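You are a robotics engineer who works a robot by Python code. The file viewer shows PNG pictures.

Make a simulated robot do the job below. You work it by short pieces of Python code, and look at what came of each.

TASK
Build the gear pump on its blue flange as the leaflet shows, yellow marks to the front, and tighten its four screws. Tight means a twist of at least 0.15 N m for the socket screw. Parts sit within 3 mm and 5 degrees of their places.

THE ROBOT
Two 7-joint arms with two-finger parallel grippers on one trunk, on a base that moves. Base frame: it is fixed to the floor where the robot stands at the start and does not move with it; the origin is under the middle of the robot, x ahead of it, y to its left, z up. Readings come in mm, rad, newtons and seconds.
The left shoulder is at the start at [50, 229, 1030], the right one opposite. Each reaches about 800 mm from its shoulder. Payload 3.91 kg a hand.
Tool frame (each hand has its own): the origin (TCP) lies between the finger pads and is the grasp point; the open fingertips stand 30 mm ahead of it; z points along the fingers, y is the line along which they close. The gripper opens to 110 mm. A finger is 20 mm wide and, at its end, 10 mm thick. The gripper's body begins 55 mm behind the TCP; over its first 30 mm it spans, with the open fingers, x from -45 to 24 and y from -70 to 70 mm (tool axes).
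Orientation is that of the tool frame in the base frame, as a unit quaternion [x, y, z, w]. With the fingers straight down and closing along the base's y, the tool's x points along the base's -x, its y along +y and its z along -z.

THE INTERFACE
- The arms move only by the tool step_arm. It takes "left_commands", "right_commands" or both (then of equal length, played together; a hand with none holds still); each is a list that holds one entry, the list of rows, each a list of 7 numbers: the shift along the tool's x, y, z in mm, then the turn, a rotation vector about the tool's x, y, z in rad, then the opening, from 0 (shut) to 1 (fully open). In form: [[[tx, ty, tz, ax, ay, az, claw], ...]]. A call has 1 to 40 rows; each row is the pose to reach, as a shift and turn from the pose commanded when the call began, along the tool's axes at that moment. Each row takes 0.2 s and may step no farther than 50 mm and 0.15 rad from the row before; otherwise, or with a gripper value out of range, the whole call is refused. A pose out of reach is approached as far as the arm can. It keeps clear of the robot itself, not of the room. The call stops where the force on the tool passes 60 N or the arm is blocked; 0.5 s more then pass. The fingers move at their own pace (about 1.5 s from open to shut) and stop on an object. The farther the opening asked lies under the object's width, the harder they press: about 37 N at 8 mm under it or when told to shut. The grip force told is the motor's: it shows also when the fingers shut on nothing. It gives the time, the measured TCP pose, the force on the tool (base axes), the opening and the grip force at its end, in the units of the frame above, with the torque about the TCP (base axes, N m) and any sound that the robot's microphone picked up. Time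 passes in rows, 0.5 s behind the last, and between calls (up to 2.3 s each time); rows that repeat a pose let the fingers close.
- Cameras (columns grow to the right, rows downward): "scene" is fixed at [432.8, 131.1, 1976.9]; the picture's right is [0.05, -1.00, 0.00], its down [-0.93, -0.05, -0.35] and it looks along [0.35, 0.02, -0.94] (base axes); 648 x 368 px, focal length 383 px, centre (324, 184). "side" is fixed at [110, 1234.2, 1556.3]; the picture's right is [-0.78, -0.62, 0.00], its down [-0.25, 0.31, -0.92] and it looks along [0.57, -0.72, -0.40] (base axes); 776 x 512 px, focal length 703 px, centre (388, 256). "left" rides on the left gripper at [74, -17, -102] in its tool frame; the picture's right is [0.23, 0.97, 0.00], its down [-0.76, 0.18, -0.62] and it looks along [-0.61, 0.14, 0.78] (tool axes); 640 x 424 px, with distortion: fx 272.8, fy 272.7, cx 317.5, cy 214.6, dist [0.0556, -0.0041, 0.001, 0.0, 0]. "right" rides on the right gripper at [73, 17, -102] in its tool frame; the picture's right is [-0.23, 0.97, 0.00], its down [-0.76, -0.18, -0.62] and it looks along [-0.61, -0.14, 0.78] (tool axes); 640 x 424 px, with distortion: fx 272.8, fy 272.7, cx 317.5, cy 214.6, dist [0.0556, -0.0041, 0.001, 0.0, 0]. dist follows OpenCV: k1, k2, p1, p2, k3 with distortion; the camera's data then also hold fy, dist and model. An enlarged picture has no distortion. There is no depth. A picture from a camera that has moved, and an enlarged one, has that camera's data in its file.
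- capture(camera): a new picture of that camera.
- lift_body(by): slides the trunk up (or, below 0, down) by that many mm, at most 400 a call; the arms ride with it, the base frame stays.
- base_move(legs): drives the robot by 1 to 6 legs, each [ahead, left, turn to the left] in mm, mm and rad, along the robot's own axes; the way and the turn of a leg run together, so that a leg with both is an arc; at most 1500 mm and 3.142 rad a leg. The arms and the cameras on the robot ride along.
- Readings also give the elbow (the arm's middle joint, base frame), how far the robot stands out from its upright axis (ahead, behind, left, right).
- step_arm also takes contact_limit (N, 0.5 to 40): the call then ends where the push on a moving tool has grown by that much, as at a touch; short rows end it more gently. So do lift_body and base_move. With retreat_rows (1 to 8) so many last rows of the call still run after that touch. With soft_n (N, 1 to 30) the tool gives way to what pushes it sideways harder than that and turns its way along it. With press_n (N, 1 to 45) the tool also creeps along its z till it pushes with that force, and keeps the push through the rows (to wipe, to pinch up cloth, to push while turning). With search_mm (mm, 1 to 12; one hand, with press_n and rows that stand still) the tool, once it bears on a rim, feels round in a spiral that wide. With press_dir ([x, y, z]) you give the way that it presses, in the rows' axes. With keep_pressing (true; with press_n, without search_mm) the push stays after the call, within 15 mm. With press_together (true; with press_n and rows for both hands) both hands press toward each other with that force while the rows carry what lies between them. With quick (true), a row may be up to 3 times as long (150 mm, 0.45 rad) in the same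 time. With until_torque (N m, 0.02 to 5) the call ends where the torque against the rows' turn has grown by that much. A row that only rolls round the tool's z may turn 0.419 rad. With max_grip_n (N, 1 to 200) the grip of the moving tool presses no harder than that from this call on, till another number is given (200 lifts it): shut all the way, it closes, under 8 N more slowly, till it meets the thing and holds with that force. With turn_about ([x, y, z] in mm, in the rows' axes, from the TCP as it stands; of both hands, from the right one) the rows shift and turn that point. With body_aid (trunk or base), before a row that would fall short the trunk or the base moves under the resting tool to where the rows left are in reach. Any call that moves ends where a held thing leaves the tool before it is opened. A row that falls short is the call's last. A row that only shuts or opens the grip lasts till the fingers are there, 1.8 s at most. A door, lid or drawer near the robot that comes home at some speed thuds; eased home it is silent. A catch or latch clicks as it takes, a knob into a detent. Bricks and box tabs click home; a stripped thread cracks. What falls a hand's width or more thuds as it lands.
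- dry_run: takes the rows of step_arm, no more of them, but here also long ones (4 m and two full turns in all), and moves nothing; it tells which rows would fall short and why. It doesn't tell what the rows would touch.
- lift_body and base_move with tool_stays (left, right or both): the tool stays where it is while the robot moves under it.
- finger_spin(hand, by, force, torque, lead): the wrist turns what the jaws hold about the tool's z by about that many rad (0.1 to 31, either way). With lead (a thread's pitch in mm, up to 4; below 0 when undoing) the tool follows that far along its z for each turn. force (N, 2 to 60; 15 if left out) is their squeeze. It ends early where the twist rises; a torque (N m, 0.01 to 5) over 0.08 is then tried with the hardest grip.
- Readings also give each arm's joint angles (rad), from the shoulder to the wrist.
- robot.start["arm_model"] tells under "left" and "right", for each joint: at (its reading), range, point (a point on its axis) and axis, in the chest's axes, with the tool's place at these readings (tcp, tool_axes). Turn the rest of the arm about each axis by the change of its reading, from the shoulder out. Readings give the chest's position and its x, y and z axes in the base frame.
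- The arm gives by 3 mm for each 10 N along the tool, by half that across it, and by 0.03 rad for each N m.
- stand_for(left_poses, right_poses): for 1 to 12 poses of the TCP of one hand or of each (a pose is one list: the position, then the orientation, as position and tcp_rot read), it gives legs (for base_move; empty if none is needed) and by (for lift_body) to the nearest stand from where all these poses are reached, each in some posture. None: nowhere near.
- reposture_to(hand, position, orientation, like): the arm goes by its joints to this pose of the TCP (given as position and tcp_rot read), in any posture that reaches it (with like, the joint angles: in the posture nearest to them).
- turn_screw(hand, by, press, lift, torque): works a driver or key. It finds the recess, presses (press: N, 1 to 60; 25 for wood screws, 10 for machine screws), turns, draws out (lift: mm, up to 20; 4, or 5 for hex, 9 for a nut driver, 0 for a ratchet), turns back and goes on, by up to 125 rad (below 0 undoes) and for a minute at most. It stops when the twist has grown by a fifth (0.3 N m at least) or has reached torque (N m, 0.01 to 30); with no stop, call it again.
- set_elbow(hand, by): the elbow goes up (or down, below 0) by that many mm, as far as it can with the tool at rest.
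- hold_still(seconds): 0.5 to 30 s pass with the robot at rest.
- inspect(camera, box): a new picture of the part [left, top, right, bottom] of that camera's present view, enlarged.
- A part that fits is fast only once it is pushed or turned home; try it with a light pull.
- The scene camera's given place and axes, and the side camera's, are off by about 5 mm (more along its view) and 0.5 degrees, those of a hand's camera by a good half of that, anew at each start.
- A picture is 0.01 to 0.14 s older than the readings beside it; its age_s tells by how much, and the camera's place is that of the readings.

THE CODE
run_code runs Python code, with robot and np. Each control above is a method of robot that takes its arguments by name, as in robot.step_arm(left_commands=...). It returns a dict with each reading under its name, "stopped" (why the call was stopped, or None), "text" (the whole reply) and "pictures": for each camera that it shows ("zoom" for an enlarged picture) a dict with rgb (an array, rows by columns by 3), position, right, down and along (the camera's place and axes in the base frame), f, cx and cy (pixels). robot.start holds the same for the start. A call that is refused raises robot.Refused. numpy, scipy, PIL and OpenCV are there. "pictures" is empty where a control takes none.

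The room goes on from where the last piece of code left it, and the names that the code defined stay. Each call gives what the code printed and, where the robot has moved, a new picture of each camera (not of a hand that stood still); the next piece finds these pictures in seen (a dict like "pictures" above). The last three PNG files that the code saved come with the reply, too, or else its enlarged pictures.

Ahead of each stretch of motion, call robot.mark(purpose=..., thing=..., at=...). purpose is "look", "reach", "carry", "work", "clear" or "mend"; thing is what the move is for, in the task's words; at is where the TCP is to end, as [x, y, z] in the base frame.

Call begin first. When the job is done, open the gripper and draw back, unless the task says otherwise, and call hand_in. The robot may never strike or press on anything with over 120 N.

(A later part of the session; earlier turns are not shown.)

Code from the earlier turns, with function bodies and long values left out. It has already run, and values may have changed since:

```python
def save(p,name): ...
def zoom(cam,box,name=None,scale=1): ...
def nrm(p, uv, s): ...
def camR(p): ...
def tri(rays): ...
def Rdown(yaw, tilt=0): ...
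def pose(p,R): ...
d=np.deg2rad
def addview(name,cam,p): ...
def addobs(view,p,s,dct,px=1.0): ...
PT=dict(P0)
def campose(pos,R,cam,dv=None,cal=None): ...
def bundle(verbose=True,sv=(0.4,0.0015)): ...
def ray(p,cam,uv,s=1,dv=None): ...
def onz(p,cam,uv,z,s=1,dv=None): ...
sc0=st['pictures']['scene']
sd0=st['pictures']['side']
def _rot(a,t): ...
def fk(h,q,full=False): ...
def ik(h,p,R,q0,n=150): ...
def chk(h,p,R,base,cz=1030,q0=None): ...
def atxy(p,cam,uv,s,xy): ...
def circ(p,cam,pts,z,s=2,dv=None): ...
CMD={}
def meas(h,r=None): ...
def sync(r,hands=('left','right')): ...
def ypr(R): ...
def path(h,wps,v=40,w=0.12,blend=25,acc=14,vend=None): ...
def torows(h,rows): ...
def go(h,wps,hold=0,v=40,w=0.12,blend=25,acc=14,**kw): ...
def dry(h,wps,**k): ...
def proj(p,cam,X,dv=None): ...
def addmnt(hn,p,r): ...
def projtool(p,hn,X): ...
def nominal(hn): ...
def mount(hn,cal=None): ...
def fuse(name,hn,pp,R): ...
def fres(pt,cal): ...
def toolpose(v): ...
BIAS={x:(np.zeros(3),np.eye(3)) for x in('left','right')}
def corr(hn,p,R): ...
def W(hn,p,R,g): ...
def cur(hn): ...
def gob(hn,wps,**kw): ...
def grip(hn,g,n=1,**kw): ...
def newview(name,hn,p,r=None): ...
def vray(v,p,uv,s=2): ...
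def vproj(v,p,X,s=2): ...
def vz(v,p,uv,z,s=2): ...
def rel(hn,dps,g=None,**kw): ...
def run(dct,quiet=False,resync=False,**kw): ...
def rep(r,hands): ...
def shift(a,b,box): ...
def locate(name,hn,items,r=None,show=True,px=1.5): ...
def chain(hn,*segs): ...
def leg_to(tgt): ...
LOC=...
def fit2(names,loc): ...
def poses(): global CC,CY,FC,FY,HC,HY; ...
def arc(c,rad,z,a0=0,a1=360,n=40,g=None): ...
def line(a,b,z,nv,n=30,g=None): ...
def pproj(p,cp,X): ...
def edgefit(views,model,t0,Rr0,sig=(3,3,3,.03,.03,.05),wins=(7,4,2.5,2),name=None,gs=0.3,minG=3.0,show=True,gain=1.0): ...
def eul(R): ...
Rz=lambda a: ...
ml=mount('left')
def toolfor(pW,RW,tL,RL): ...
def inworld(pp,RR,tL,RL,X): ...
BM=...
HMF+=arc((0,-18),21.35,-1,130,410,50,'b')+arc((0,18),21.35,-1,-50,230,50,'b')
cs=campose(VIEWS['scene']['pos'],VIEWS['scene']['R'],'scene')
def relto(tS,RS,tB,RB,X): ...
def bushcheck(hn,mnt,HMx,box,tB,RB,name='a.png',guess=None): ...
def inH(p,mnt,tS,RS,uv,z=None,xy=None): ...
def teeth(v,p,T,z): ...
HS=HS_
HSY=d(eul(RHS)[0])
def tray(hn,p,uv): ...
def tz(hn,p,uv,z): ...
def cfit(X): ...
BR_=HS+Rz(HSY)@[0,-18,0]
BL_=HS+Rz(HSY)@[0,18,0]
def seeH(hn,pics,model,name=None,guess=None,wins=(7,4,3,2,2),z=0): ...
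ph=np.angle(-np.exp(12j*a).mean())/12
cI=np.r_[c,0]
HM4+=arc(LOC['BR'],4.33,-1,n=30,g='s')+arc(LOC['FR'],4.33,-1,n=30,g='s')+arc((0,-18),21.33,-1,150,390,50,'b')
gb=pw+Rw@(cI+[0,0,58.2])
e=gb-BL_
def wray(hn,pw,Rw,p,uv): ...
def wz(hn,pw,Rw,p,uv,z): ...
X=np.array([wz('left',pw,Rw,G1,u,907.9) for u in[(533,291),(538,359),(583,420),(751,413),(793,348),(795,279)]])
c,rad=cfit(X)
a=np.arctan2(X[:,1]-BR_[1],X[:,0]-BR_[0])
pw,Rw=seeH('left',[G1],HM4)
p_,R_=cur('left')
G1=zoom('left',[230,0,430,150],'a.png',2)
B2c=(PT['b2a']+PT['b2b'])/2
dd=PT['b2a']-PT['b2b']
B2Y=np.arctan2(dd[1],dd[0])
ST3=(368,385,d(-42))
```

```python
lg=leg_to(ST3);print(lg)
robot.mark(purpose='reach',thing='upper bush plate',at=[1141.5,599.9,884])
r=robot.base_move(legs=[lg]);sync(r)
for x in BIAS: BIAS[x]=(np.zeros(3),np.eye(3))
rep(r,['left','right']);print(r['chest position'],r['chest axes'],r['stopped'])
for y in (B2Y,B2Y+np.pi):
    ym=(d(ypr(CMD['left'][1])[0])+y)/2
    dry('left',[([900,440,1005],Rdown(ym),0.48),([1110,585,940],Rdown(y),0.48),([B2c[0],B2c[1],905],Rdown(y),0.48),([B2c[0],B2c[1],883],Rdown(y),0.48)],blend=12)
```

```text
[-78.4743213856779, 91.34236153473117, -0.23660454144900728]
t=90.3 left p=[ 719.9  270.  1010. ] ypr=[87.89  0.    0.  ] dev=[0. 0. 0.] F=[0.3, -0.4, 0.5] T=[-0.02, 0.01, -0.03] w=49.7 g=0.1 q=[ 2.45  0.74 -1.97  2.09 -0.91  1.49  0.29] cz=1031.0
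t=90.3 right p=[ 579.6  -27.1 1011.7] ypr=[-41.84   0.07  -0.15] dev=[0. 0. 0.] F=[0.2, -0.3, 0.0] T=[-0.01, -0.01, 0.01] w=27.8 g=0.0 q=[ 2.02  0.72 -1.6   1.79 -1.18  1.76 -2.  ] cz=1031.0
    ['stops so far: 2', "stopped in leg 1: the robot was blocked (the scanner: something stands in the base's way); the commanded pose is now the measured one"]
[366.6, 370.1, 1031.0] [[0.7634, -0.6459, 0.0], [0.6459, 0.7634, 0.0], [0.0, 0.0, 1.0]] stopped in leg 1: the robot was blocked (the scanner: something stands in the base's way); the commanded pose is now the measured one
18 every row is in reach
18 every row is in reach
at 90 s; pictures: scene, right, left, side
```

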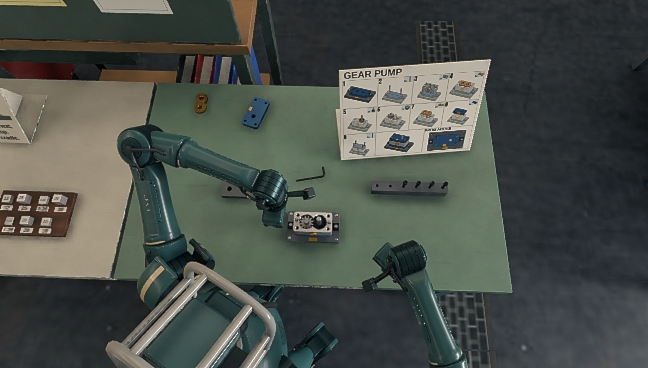

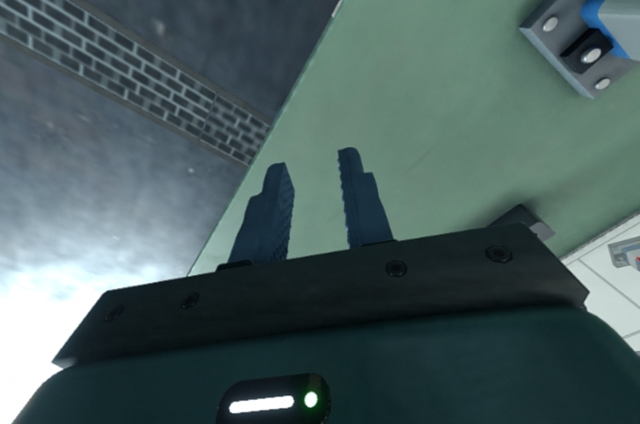

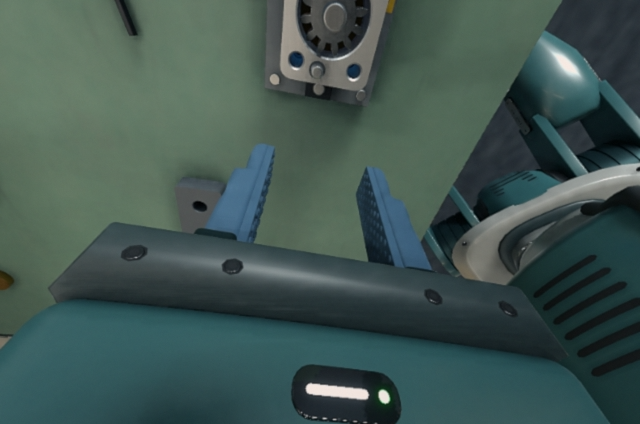

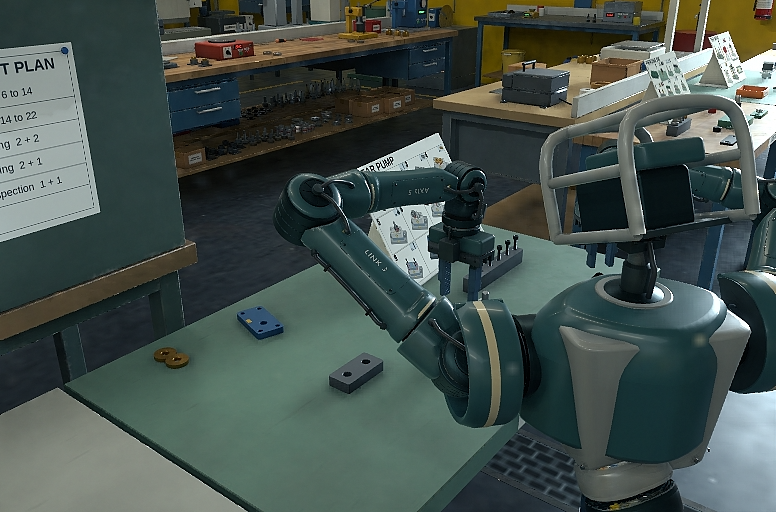

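```python
pa=zoom('scene',[130,10,280,95],'a.png',2)
pb=zoom('side',[0,215,230,367],'b.png',1.6)
for uv in [(250,44),(200,42),(150,40)]: print(onz(sc0,'scene',uv,993).round(0))
for uv in [(196,243),(100,282),(0,320)]: print(onz(sd0,'side',uv,993).round(0))
```

```text
[1282.  420.  993.]
[1282.  583.  993.]
[1282.  747.  993.]
[1279.  419.  993.]
[1262.  648.  993.]
[1258.  832.  993.]
at 90 s; pictures: a.png, b.png
```

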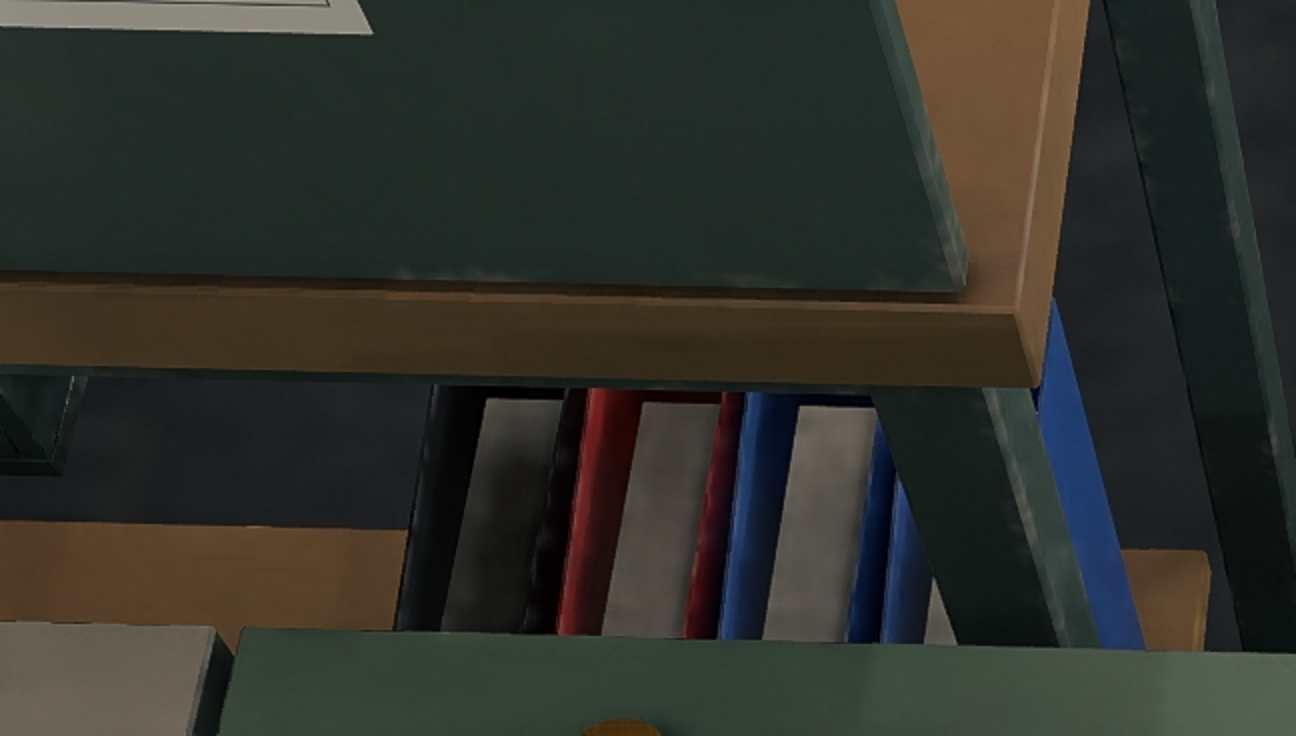

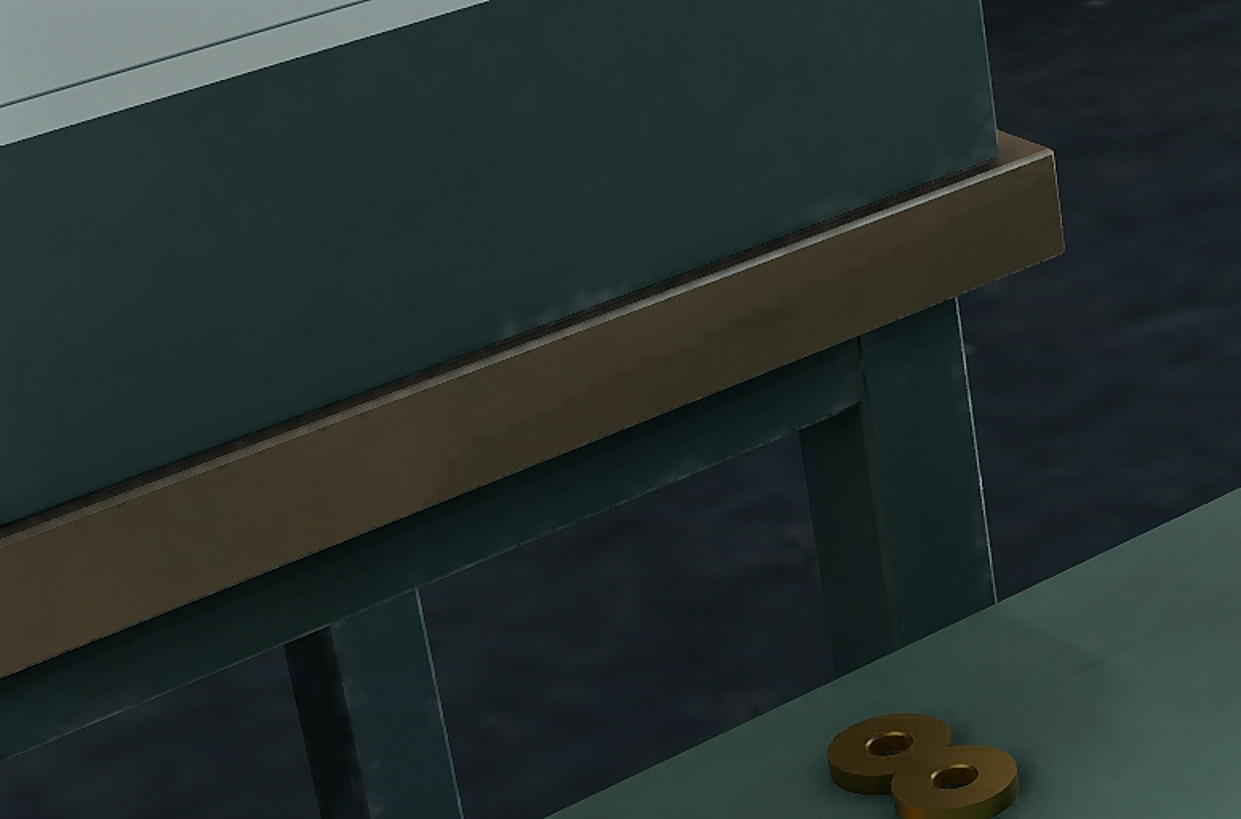

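```python
def wp2(y): return [([900,440,1003],Rdown(d(45)),0.48),([1110,585,940],Rdown(y+d(4)),0.48),([B2c[0],B2c[1],905],Rdown(y),0.48),([B2c[0],B2c[1],883],Rdown(y),0.48)]
for y in (-2,-6): dry('left',wp2(d(y)),blend=12)
wps=wp2(B2Y)[:2]+[([B2c[0],B2c[1],908],Rdown(B2Y),0.48),([B2c[0],B2c[1],894],Rdown(B2Y),0.48)]
r=gob('left',wps,blend=12,hold=2)
Bz=zoom('left',[215,75,425,240],'a.png',2)
sd=zoom('side',[110,300,240,386],'b.png',1.6)
```

```text
18 left hand would fall short: row 17 (row 17: joint 7 at its end (1 is at the shoulder); short by 8.0 mm and 0.0 rad; another posture of the arm reaches the last pose; with body_aid the robot looks for a place from which the rows are in reach)
18 left hand would fall short: row 16, 17, 18 (row 16: joint 7 at its end (1 is at the shoulder); short by 10.0 mm and 0.017 rad; another posture of the arm reaches the last pose; with body_aid the robot looks for a place from which the rows are in reach)
t=94.2 left p=[1141.4  601.   895.7] ypr=[ 1.6   0.12 -0.11] dev=[-0.1  1.1  1.7] F=[0.7, -0.2, 0.2] T=[0.0, -0.02, 0.0] w=52.5 g=0.1 q=[ 1.91  1.09 -2.1   0.54 -1.3   1.59 -3.  ] cz=1030.1
    ['stops so far: 2']
at 94 s; pictures: scene, left, side, a.png, b.png
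```

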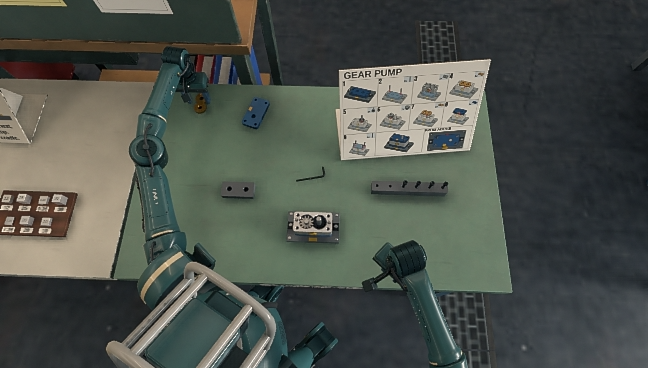

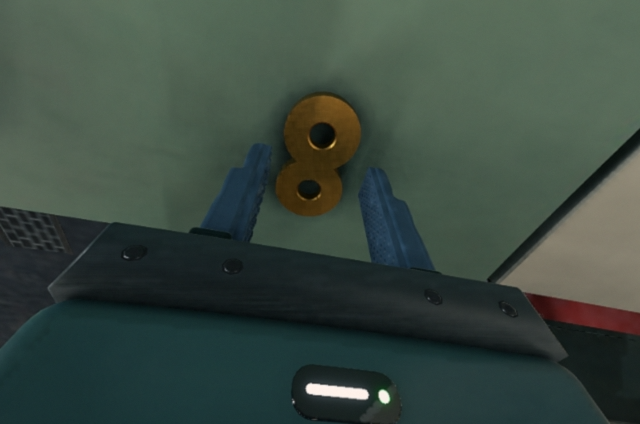

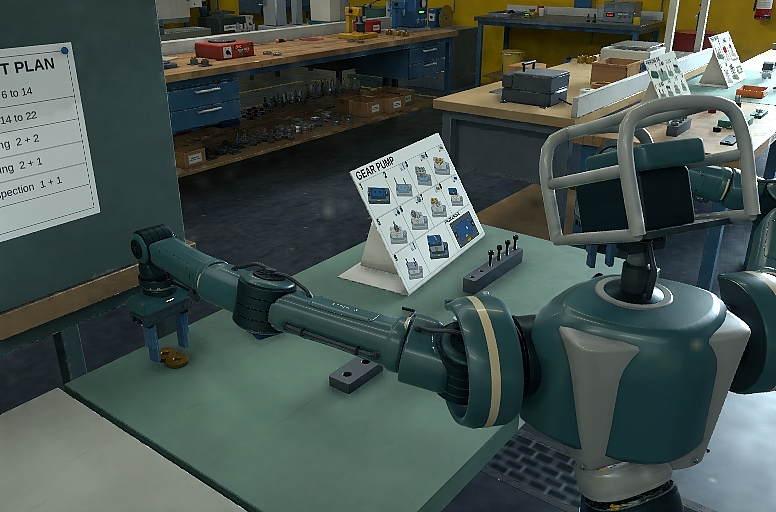

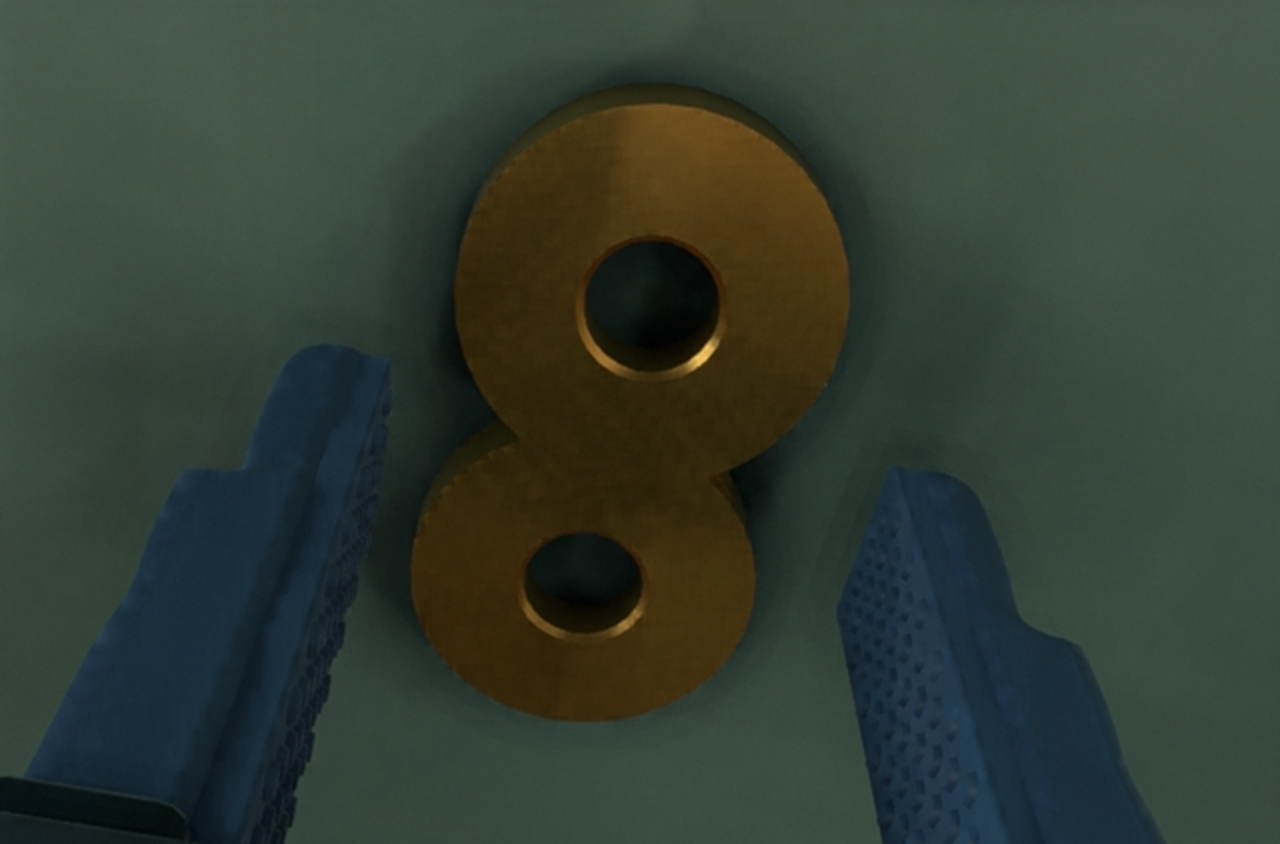

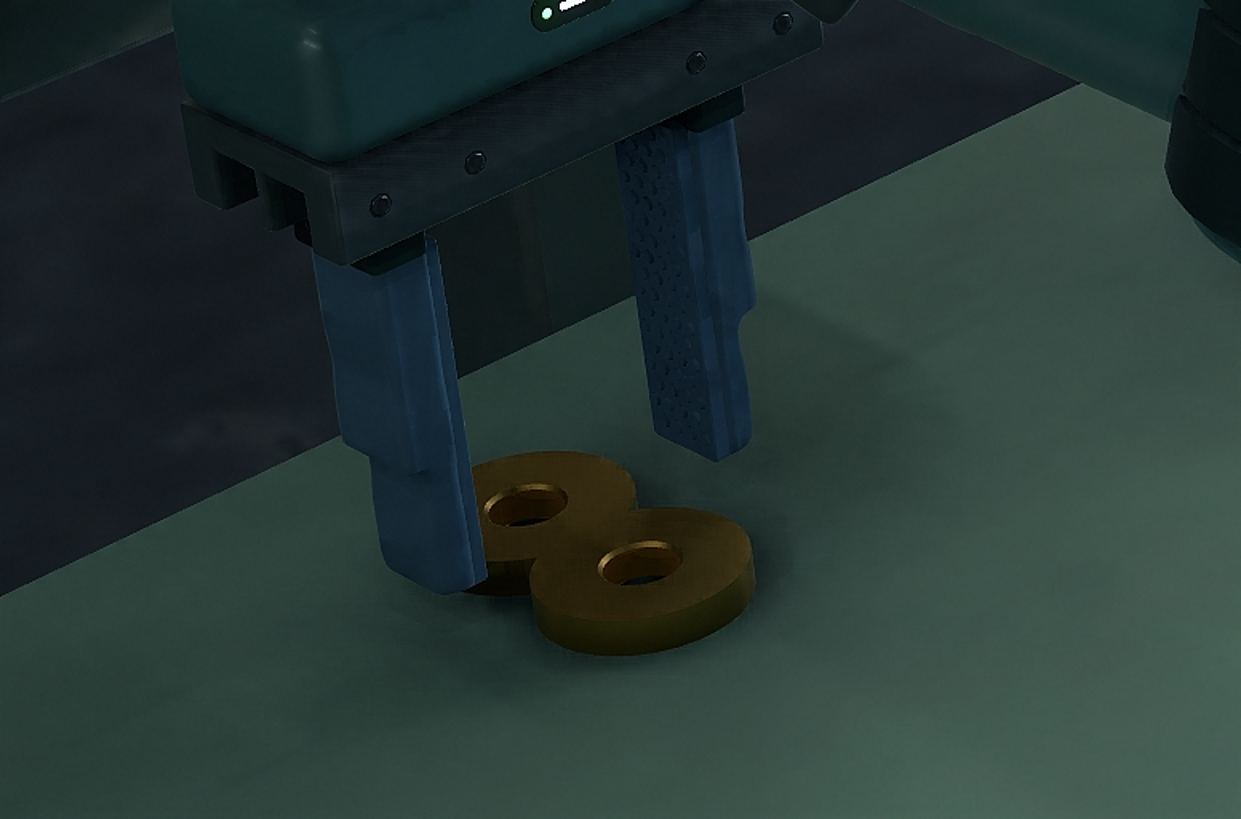

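```python
pp,RR=locate('L9','left',[(Bz,{'b2b':(652,307),'b2a':(583,586)})],px=2.5)
tB,RB=edgefit([(Bz,ml)],BM,RR.T@(B2c-pp),RR.T@Rz(B2Y-np.pi/2),wins=(3,2,2),gs=0.05,sig=(2,2,2,.004,.004,.02))
print(tB,RR.T@(B2c-pp),eul(RR@RB));corr('left',pp,RR)
tB=(tB+RR.T@(B2c-pp))/2
dl=RR@(tB-[0,0,25.4]);print(dl)
p_,R_=CMD['left']
for dy in (0,1): dry('left',[(p_+dl,Rz(d(dy))@R_,0.44)],v=6,acc=5)
```

```text
L9 tool [1141.45  601.56  895.69] [ 1.67  0.15 -0.03] dv [ 0.5  -0.26  0.09] [-0.   -0.01 -0.  ] res px {'b2b': [-0.4, 1.5], 'b2a': [-0.3, -0.8]}
edges 200 median px 0.23 inl 0.98 {'i': 0.05, 'o': -0.1}
[-0.418 -1.591 38.097] [-0.12  -1.629 38.09 ] [-88.32  -0.04   0.  ]
[  0.284  -1.608 -12.693]
3 every row is in reach
3 every row is in reach
at 94 s; pictures: scene, side
```

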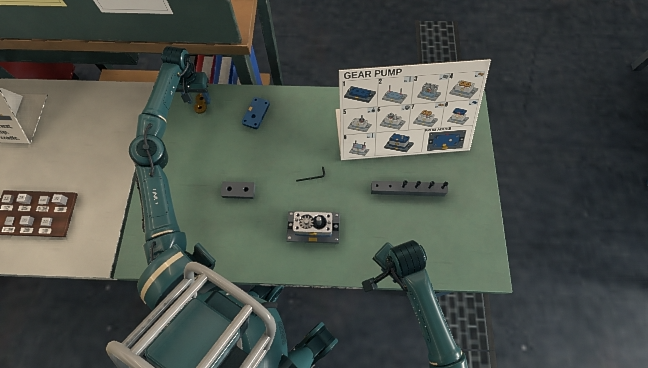

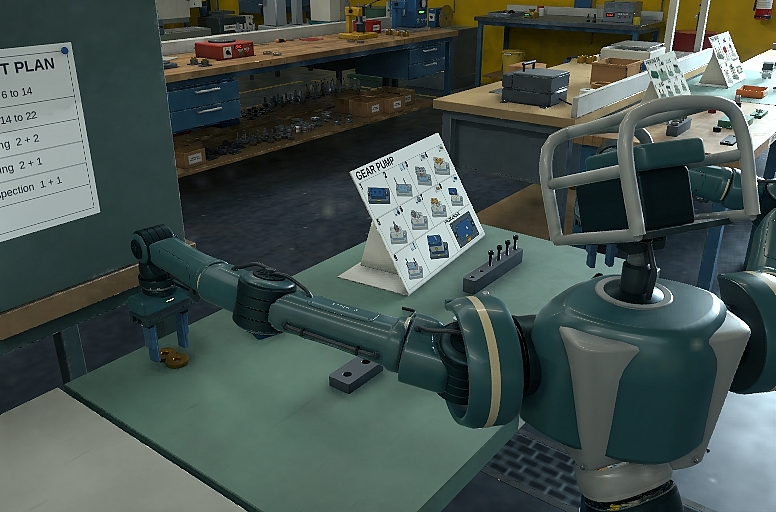

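```python
r=go('left',[(p_+dl+[0,0.3,0],Rz(d(0.4))@R_,0.44)],v=6,acc=5,hold=1,contact_limit=6)
Bz0=zoom('left',[215,75,425,240])
tB,RB=edgefit([(Bz0,ml)],BM,np.array([0,0,25.5]),RB,name='f',wins=(8,5,3,2,2),gs=0.05,sig=(2,2,2,.004,.004,.02));print(tB,eul(meas('left')[1]@RB))
if abs(tB[2]-25.5)<1 and np.linalg.norm(tB[:2])<1.8:
    r=grip('left',0.0,max_grip_n=22)
    Bz1=zoom('left',[215,75,425,240])
    tB,RB=edgefit([(Bz1,ml)],BM,np.r_[tB[0]*0.5,0,tB[2]],RB,name='f',wins=(6,3,2,2),gs=0.05,sig=(2,2,2,.006,.006,.02));print(tB,eul(meas('left')[1]@RB))
```

```text
t=95.8 left p=[1142.4  599.3  881.6] ypr=[2.06 0.23 0.12] dev=[ 0.7 -1.  -1.4] F=[0.5, -0.8, 0.3] T=[0.02, 0.0, 0.04] w=48.7 g=0.1 q=[ 1.87  1.09 -2.09  0.55 -1.29  1.57 -2.98] cz=1030.1
    ['stops so far: 2']
edges 200 median px 0.24 inl 0.98 {'i': 0.06, 'o': -0.09}
[ 0.623 -0.145 24.454] [-88.52   0.01  -0.11]
at 96 s; pictures: scene, left, side, f0.png
```

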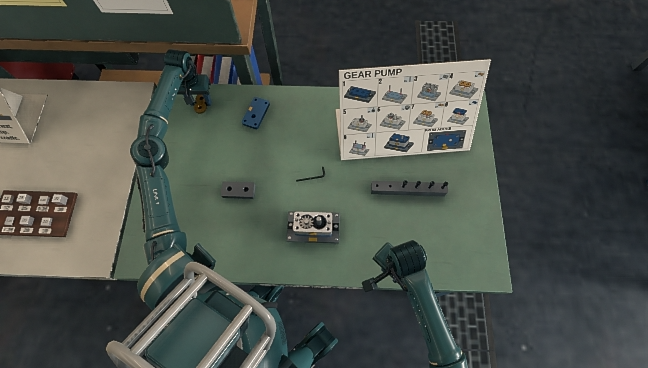

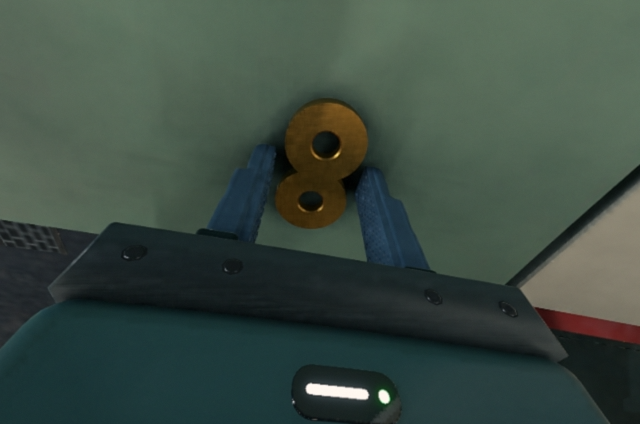

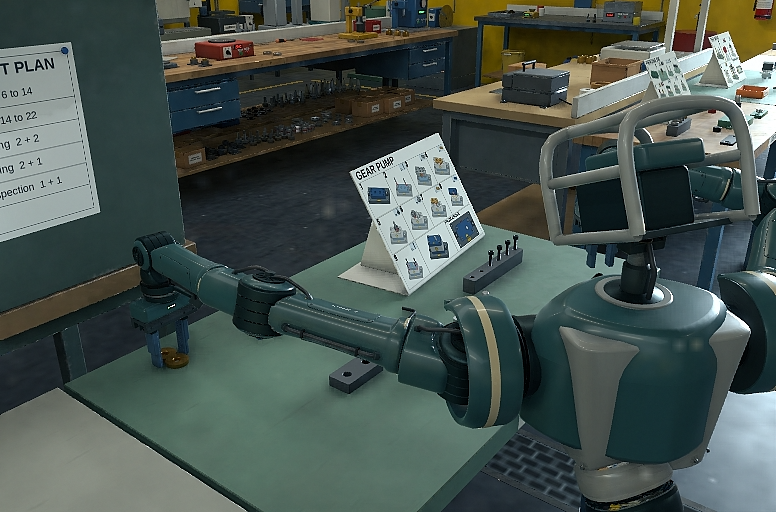

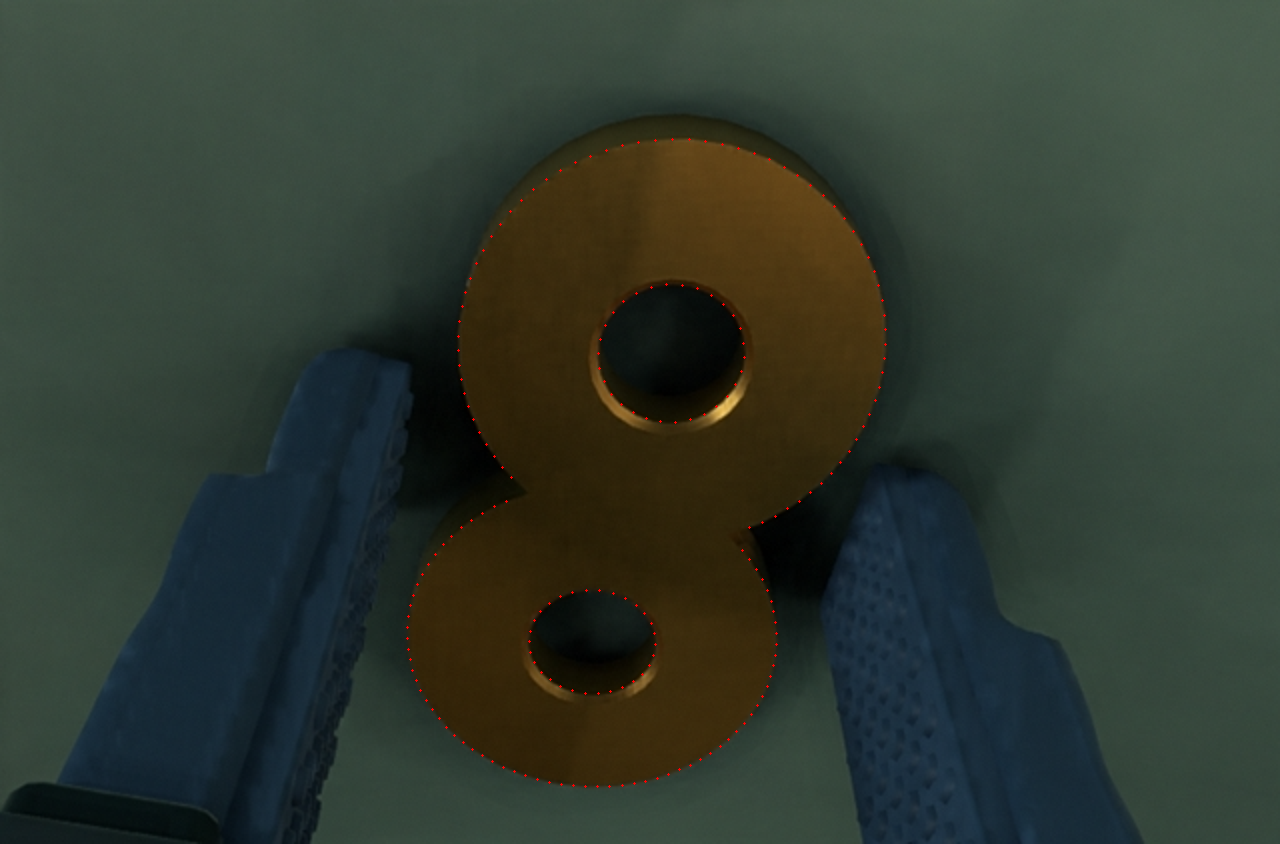

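```python
p_,R_=CMD['left'];q=p_+[-0.4,0,1.0]
r=run({'left':[(q,R_,0.40),(q,R_,0.0)]},max_grip_n=22)
Bz1=zoom('left',[215,75,425,240])
tB,RB=edgefit([(Bz1,ml)],BM,np.r_[0.1,0,25.3],RB,name='f',wins=(6,3,2,2),gs=0.05,sig=(2,2,2,.006,.006,.02));print(tB,eul(meas('left')[1]@RB))
```

```text
t=96.7 left p=[1141.2  599.   884. ] ypr=[2.06 0.23 0.12] dev=[-0.1 -1.3  0. ] F=[0.2, -0.5, -0.2] T=[0.02, -0.02, 0.02] w=38.4 g=20.3 q=[ 1.88  1.09 -2.09  0.56 -1.29  1.57 -2.98] cz=1030.1
    ['stops so far: 2']
edges 195 median px 0.24 inl 0.96 {'i': 0.06, 'o': -0.1}
[-0.162 -0.104 25.621] [-87.96  -0.09  -0.11]
at 97 s; pictures: scene, left, side, f0.png
```

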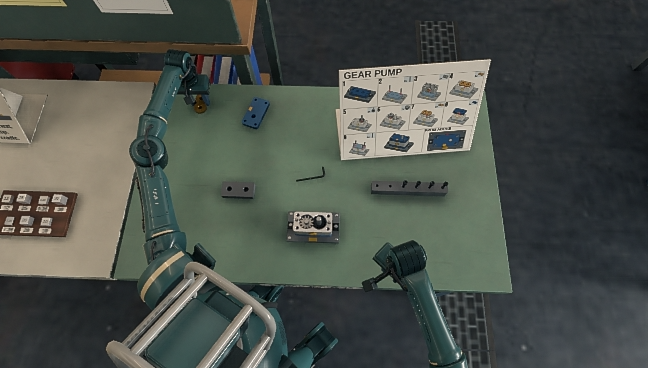

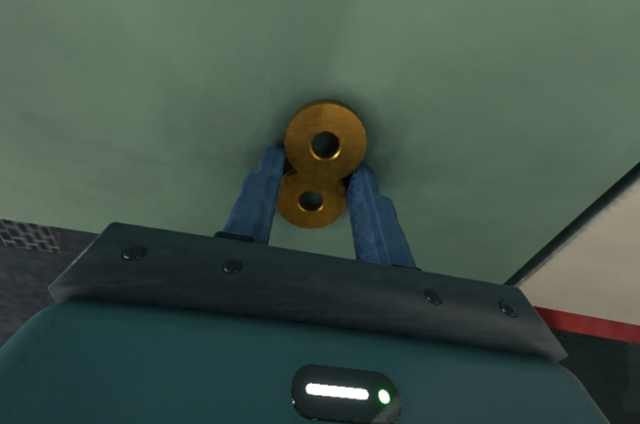

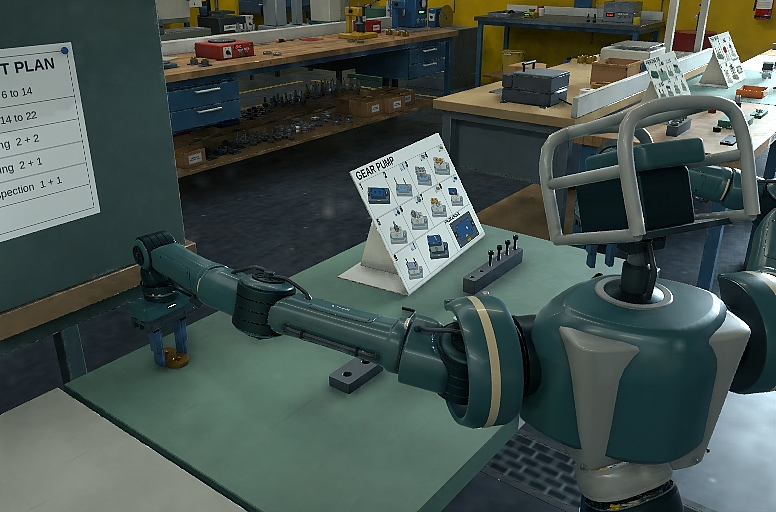

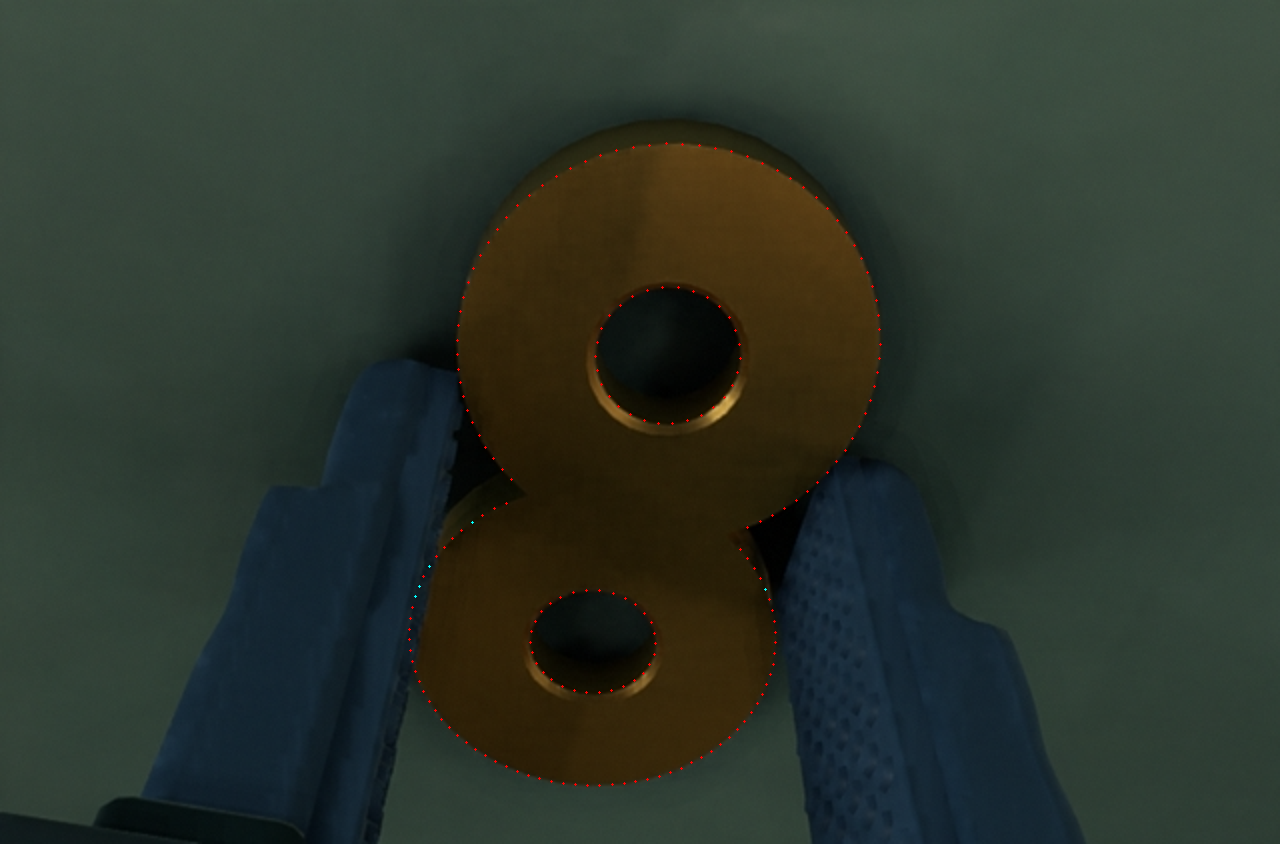

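```python
sc=zoom('scene',[270,196,370,253],'b.png',2)
HS_,RHS=edgefit([(sc,cs)],HMF,HS,Rz(HSY),sig=(1,1,.05,.001,.001,.02),wins=(2,1.5,1.5));print(HS_,eul(RHS));HS=HS_;HSY=d(eul(RHS)[0])
BIAS['left']=(BIAS['left'][0]*0.5,np.eye(3))
pT,RT=toolfor([HS[0],HS[1],952+5+7.7],Rz(HSY),tB,RB);print(pT,ypr(RT))
robot.mark(purpose='carry',thing='upper bush plate',at=[float(pT[0]),float(pT[1]),946.8])
p_,R_=cur('left')
wps=[(p_+[-4,-1,20],Rz(d(1))@R_,0),([1060,540,950],Rdown(d(14)),0),([850,340,1012],Rdown(d(62)),0),(pT+[0,0,22],RT,0),(pT,RT,0)]
dry('left',[W('left',*x) for x in wps],blend=12,v=36,w=0.11,acc=10)
r=gob('left',wps,blend=12,hold=2,v=36,w=0.11,acc=10)
Bz2=zoom('left',[200,30,440,240],'a.png',2)
tB2,RB2=edgefit([(Bz2,ml)],BM,tB,RB,wins=(3,2,2),gs=0.05,sig=(2,2,2,.02,.02,.02));print(tB2,eul(RB.T@RB2))
```

```text
edges 352 median px 0.26 inl 0.97 {'b': 0.33, 'l': 0.2, 's': 0.37, 'w': 0.13}
[724.046 184.05  916.405] [ 1.21 -0.    0.  ]
[724.036 183.939 990.321] [91.235  0.115  0.204]
22 every row is in reach
t=101.6 left p=[724.4 183.4 989.8] ypr=[91.13 -0.    0.16] dev=[ 0.4 -0.5 -0.5] F=[0.3, -0.3, -1.6] T=[0.01, 0.0, -0.02] w=38.3 g=19.8 q=[ 2.32  0.48 -1.98  1.84 -0.94  1.41  0.32] cz=1030.5
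    ['stops so far: 2']
edges 189 median px 0.24 inl 0.95 {'i': 0.07, 'o': -0.08}
[-0.287 -0.101 25.924] [-0.09  0.01  0.2 ]
at 102 s; pictures: scene, left, side, b.png, a.png
```

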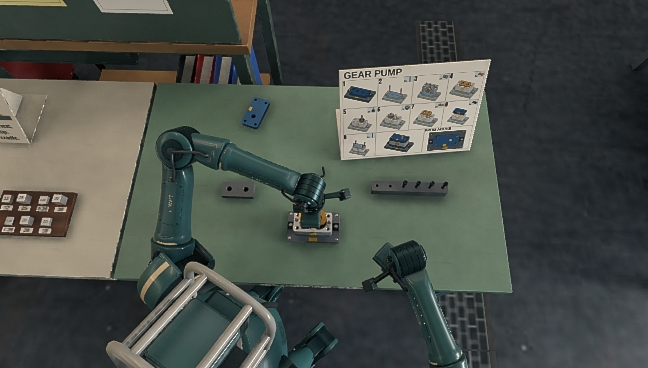

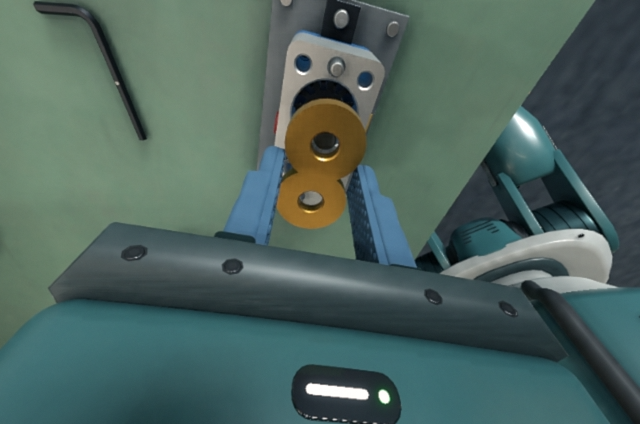

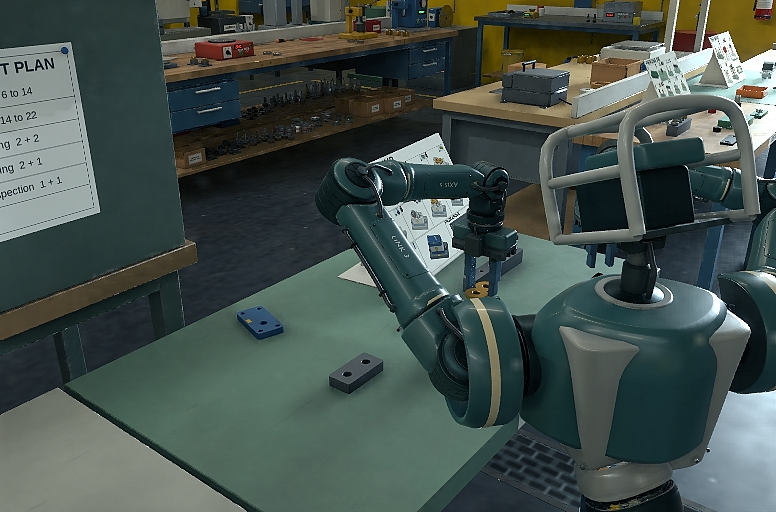

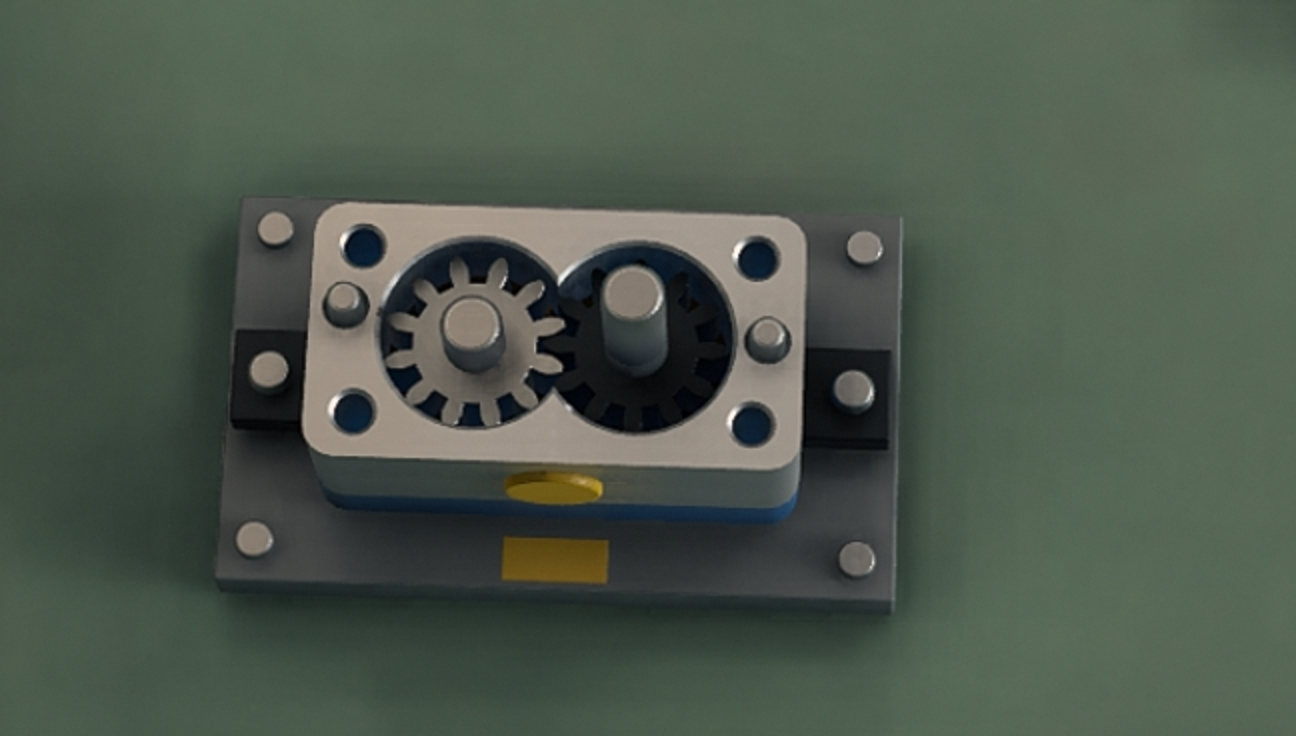

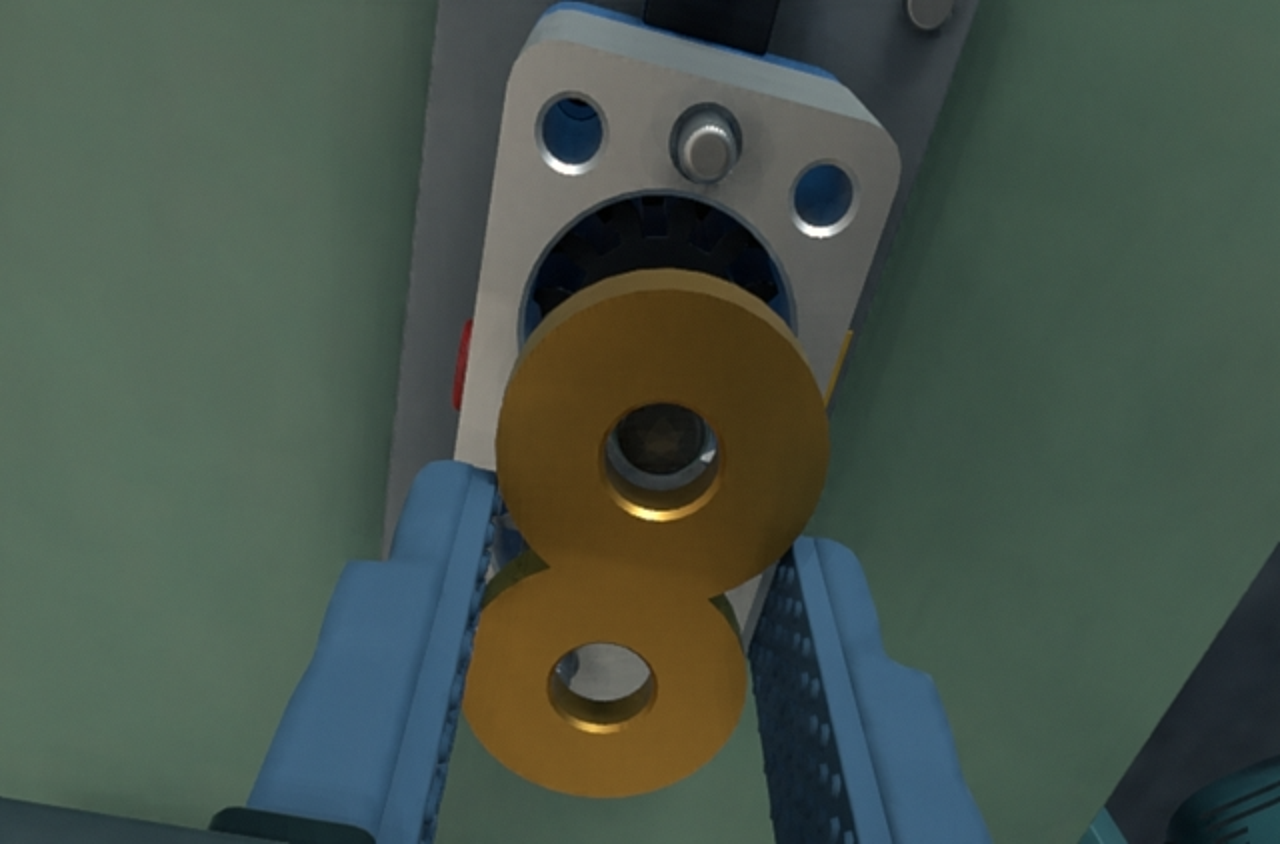

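```python
HM5=line((29,-46),(29,14),0,(1,0),50,'w')+line((-29,-46),(-29,-12),0,(-1,0),40,'w')+line((20,-55),(-20,-55),0,(0,-1),30,'l')
HM5+=arc(LOC['BR'],4.33,-1,n=30,g='s')+arc(LOC['FR'],4.33,-1,n=30,g='s')+arc((0,-18),21.33,-1,200,345,40,'b')
pw,Rw=seeH('left',[Bz2],HM5)
tB=(tB+tB2)/2
DT=vz('scene',sc,(632.5,292),952.0);IT=vz('scene',sc,(471,323),924.0);print(DT,IT,HS+Rz(HSY)@[0,-18,0],HS+Rz(HSY)@[0,18,0])
print('shaft top by hand cam',wz('left',pw,Rw,Bz2,(660,431),952))
print(inworld(pw,Rw,tB,RB,(0,-18,-7.7))-DT,inworld(pw,Rw,tB,RB,(0,18,-7.7))-IT,inworld(pw,Rw,tB,RB,(0,0,-7.7))-HS,eul(Rw@RB))
```

```text
edges 211 median px 0.02 inl 1.0 {'b': -0.04, 'l': -0.01, 's': -0.03, 'w': 0.02}
tool by housing [724.53 183.   989.44] [91.39 -0.02  0.23] reading [724.4 183.4 989.8]
[724.583 166.433 952.   ] [723.564 202.668 924.   ] [724.426 166.054 916.405] [723.666 202.046 916.405]
shaft top by hand cam [724.665 166.071 952.   ]
[ 0.371 -1.178  3.926] [ 0.531 -1.424 32.01 ] [ 0.478 -0.801 39.563] [1.37 0.03 0.13]
at 102 s; pictures: none, as the robot has not moved
```

```python
corr('left',pw,Rw)
p_,R_=CMD['left']
r=go('left',[(p_+[-0.4,0.95,-2.8],Rz(d(-0.15))@R_,0)],v=2,acc=2,hold=1)
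Bz2=zoom('left',[200,30,440,240])
pw,Rw=seeH('left',[Bz2],HM5);corr('left',pw,Rw)
DT2=np.array([724.6,166.25,952])
e=inworld(pw,Rw,tB,RB,(0,-18,-7.7))-DT2;print(e,eul(Rw@RB))
if np.linalg.norm(e[:2])<1.0:
    r=rel('left',[[-e[0]*0.7,-e[1]*0.7,-1.5],[-e[0]*0.7,-e[1]*0.7,-(pw[2]-958.5)]],v=4,acc=2,blend=1,hold=1,contact_limit=5)
    Bz2=zoom('left',[200,30,440,240],'a.png',2)
    pw,Rw=seeH('left',[Bz2],HM5);corr('left',pw,Rw)
    print(inworld(pw,Rw,tB,RB,(0,18,-7.7))-IT,inworld(pw,Rw,tB,RB,(0,0,-7.7))-HS,eul(Rw@RB))
```

```text
t=102.3 left p=[724.8 184.4 989.1] ypr=[91.13 -0.    0.16] dev=[0.7 0.5 2.5] F=[-0.4, 0.1, -0.6] T=[0.03, 0.0, 0.01] w=38.3 g=20.2 q=[ 2.31  0.48 -1.98  1.85 -0.95  1.4   0.32] cz=1030.5
    ['stops so far: 2']
edges 203 median px 0.02 inl 0.98 {'b': -0.04, 'l': -0.02, 's': -0.02, 'w': 0.04}
tool by housing [724.66 184.09 986.95] [91.36  0.02  0.19] reading [724.8 184.4 989.1]
[0.495 0.072 1.444] [ 1.33 -0.01  0.09]
t=104.5 left p=[722.7 183.  958.5] ypr=[91.3  0.   0. ] dev=[-1.6 -1.   0. ] F=[1.3, -0.4, -1.2] T=[0.03, -0.06, 0.0] w=38.3 g=20.0 q=[ 2.28  0.48 -2.02  1.89 -0.99  1.33  0.35] cz=1031.2
    ['stops so far: 2']
edges 203 median px 0.02 inl 0.99 {'b': -0.02, 'l': -0.02, 's': -0.02, 'w': 0.02}
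tool by housing [723.1  183.83 958.12] [91.48  0.    0.05] reading [722.7 183.  958.5]
[-0.827 -0.6    0.684] [-0.852  0.023  8.243] [ 1.46 -0.15  0.11]
at 105 s; pictures: scene, left, side, a.png
```

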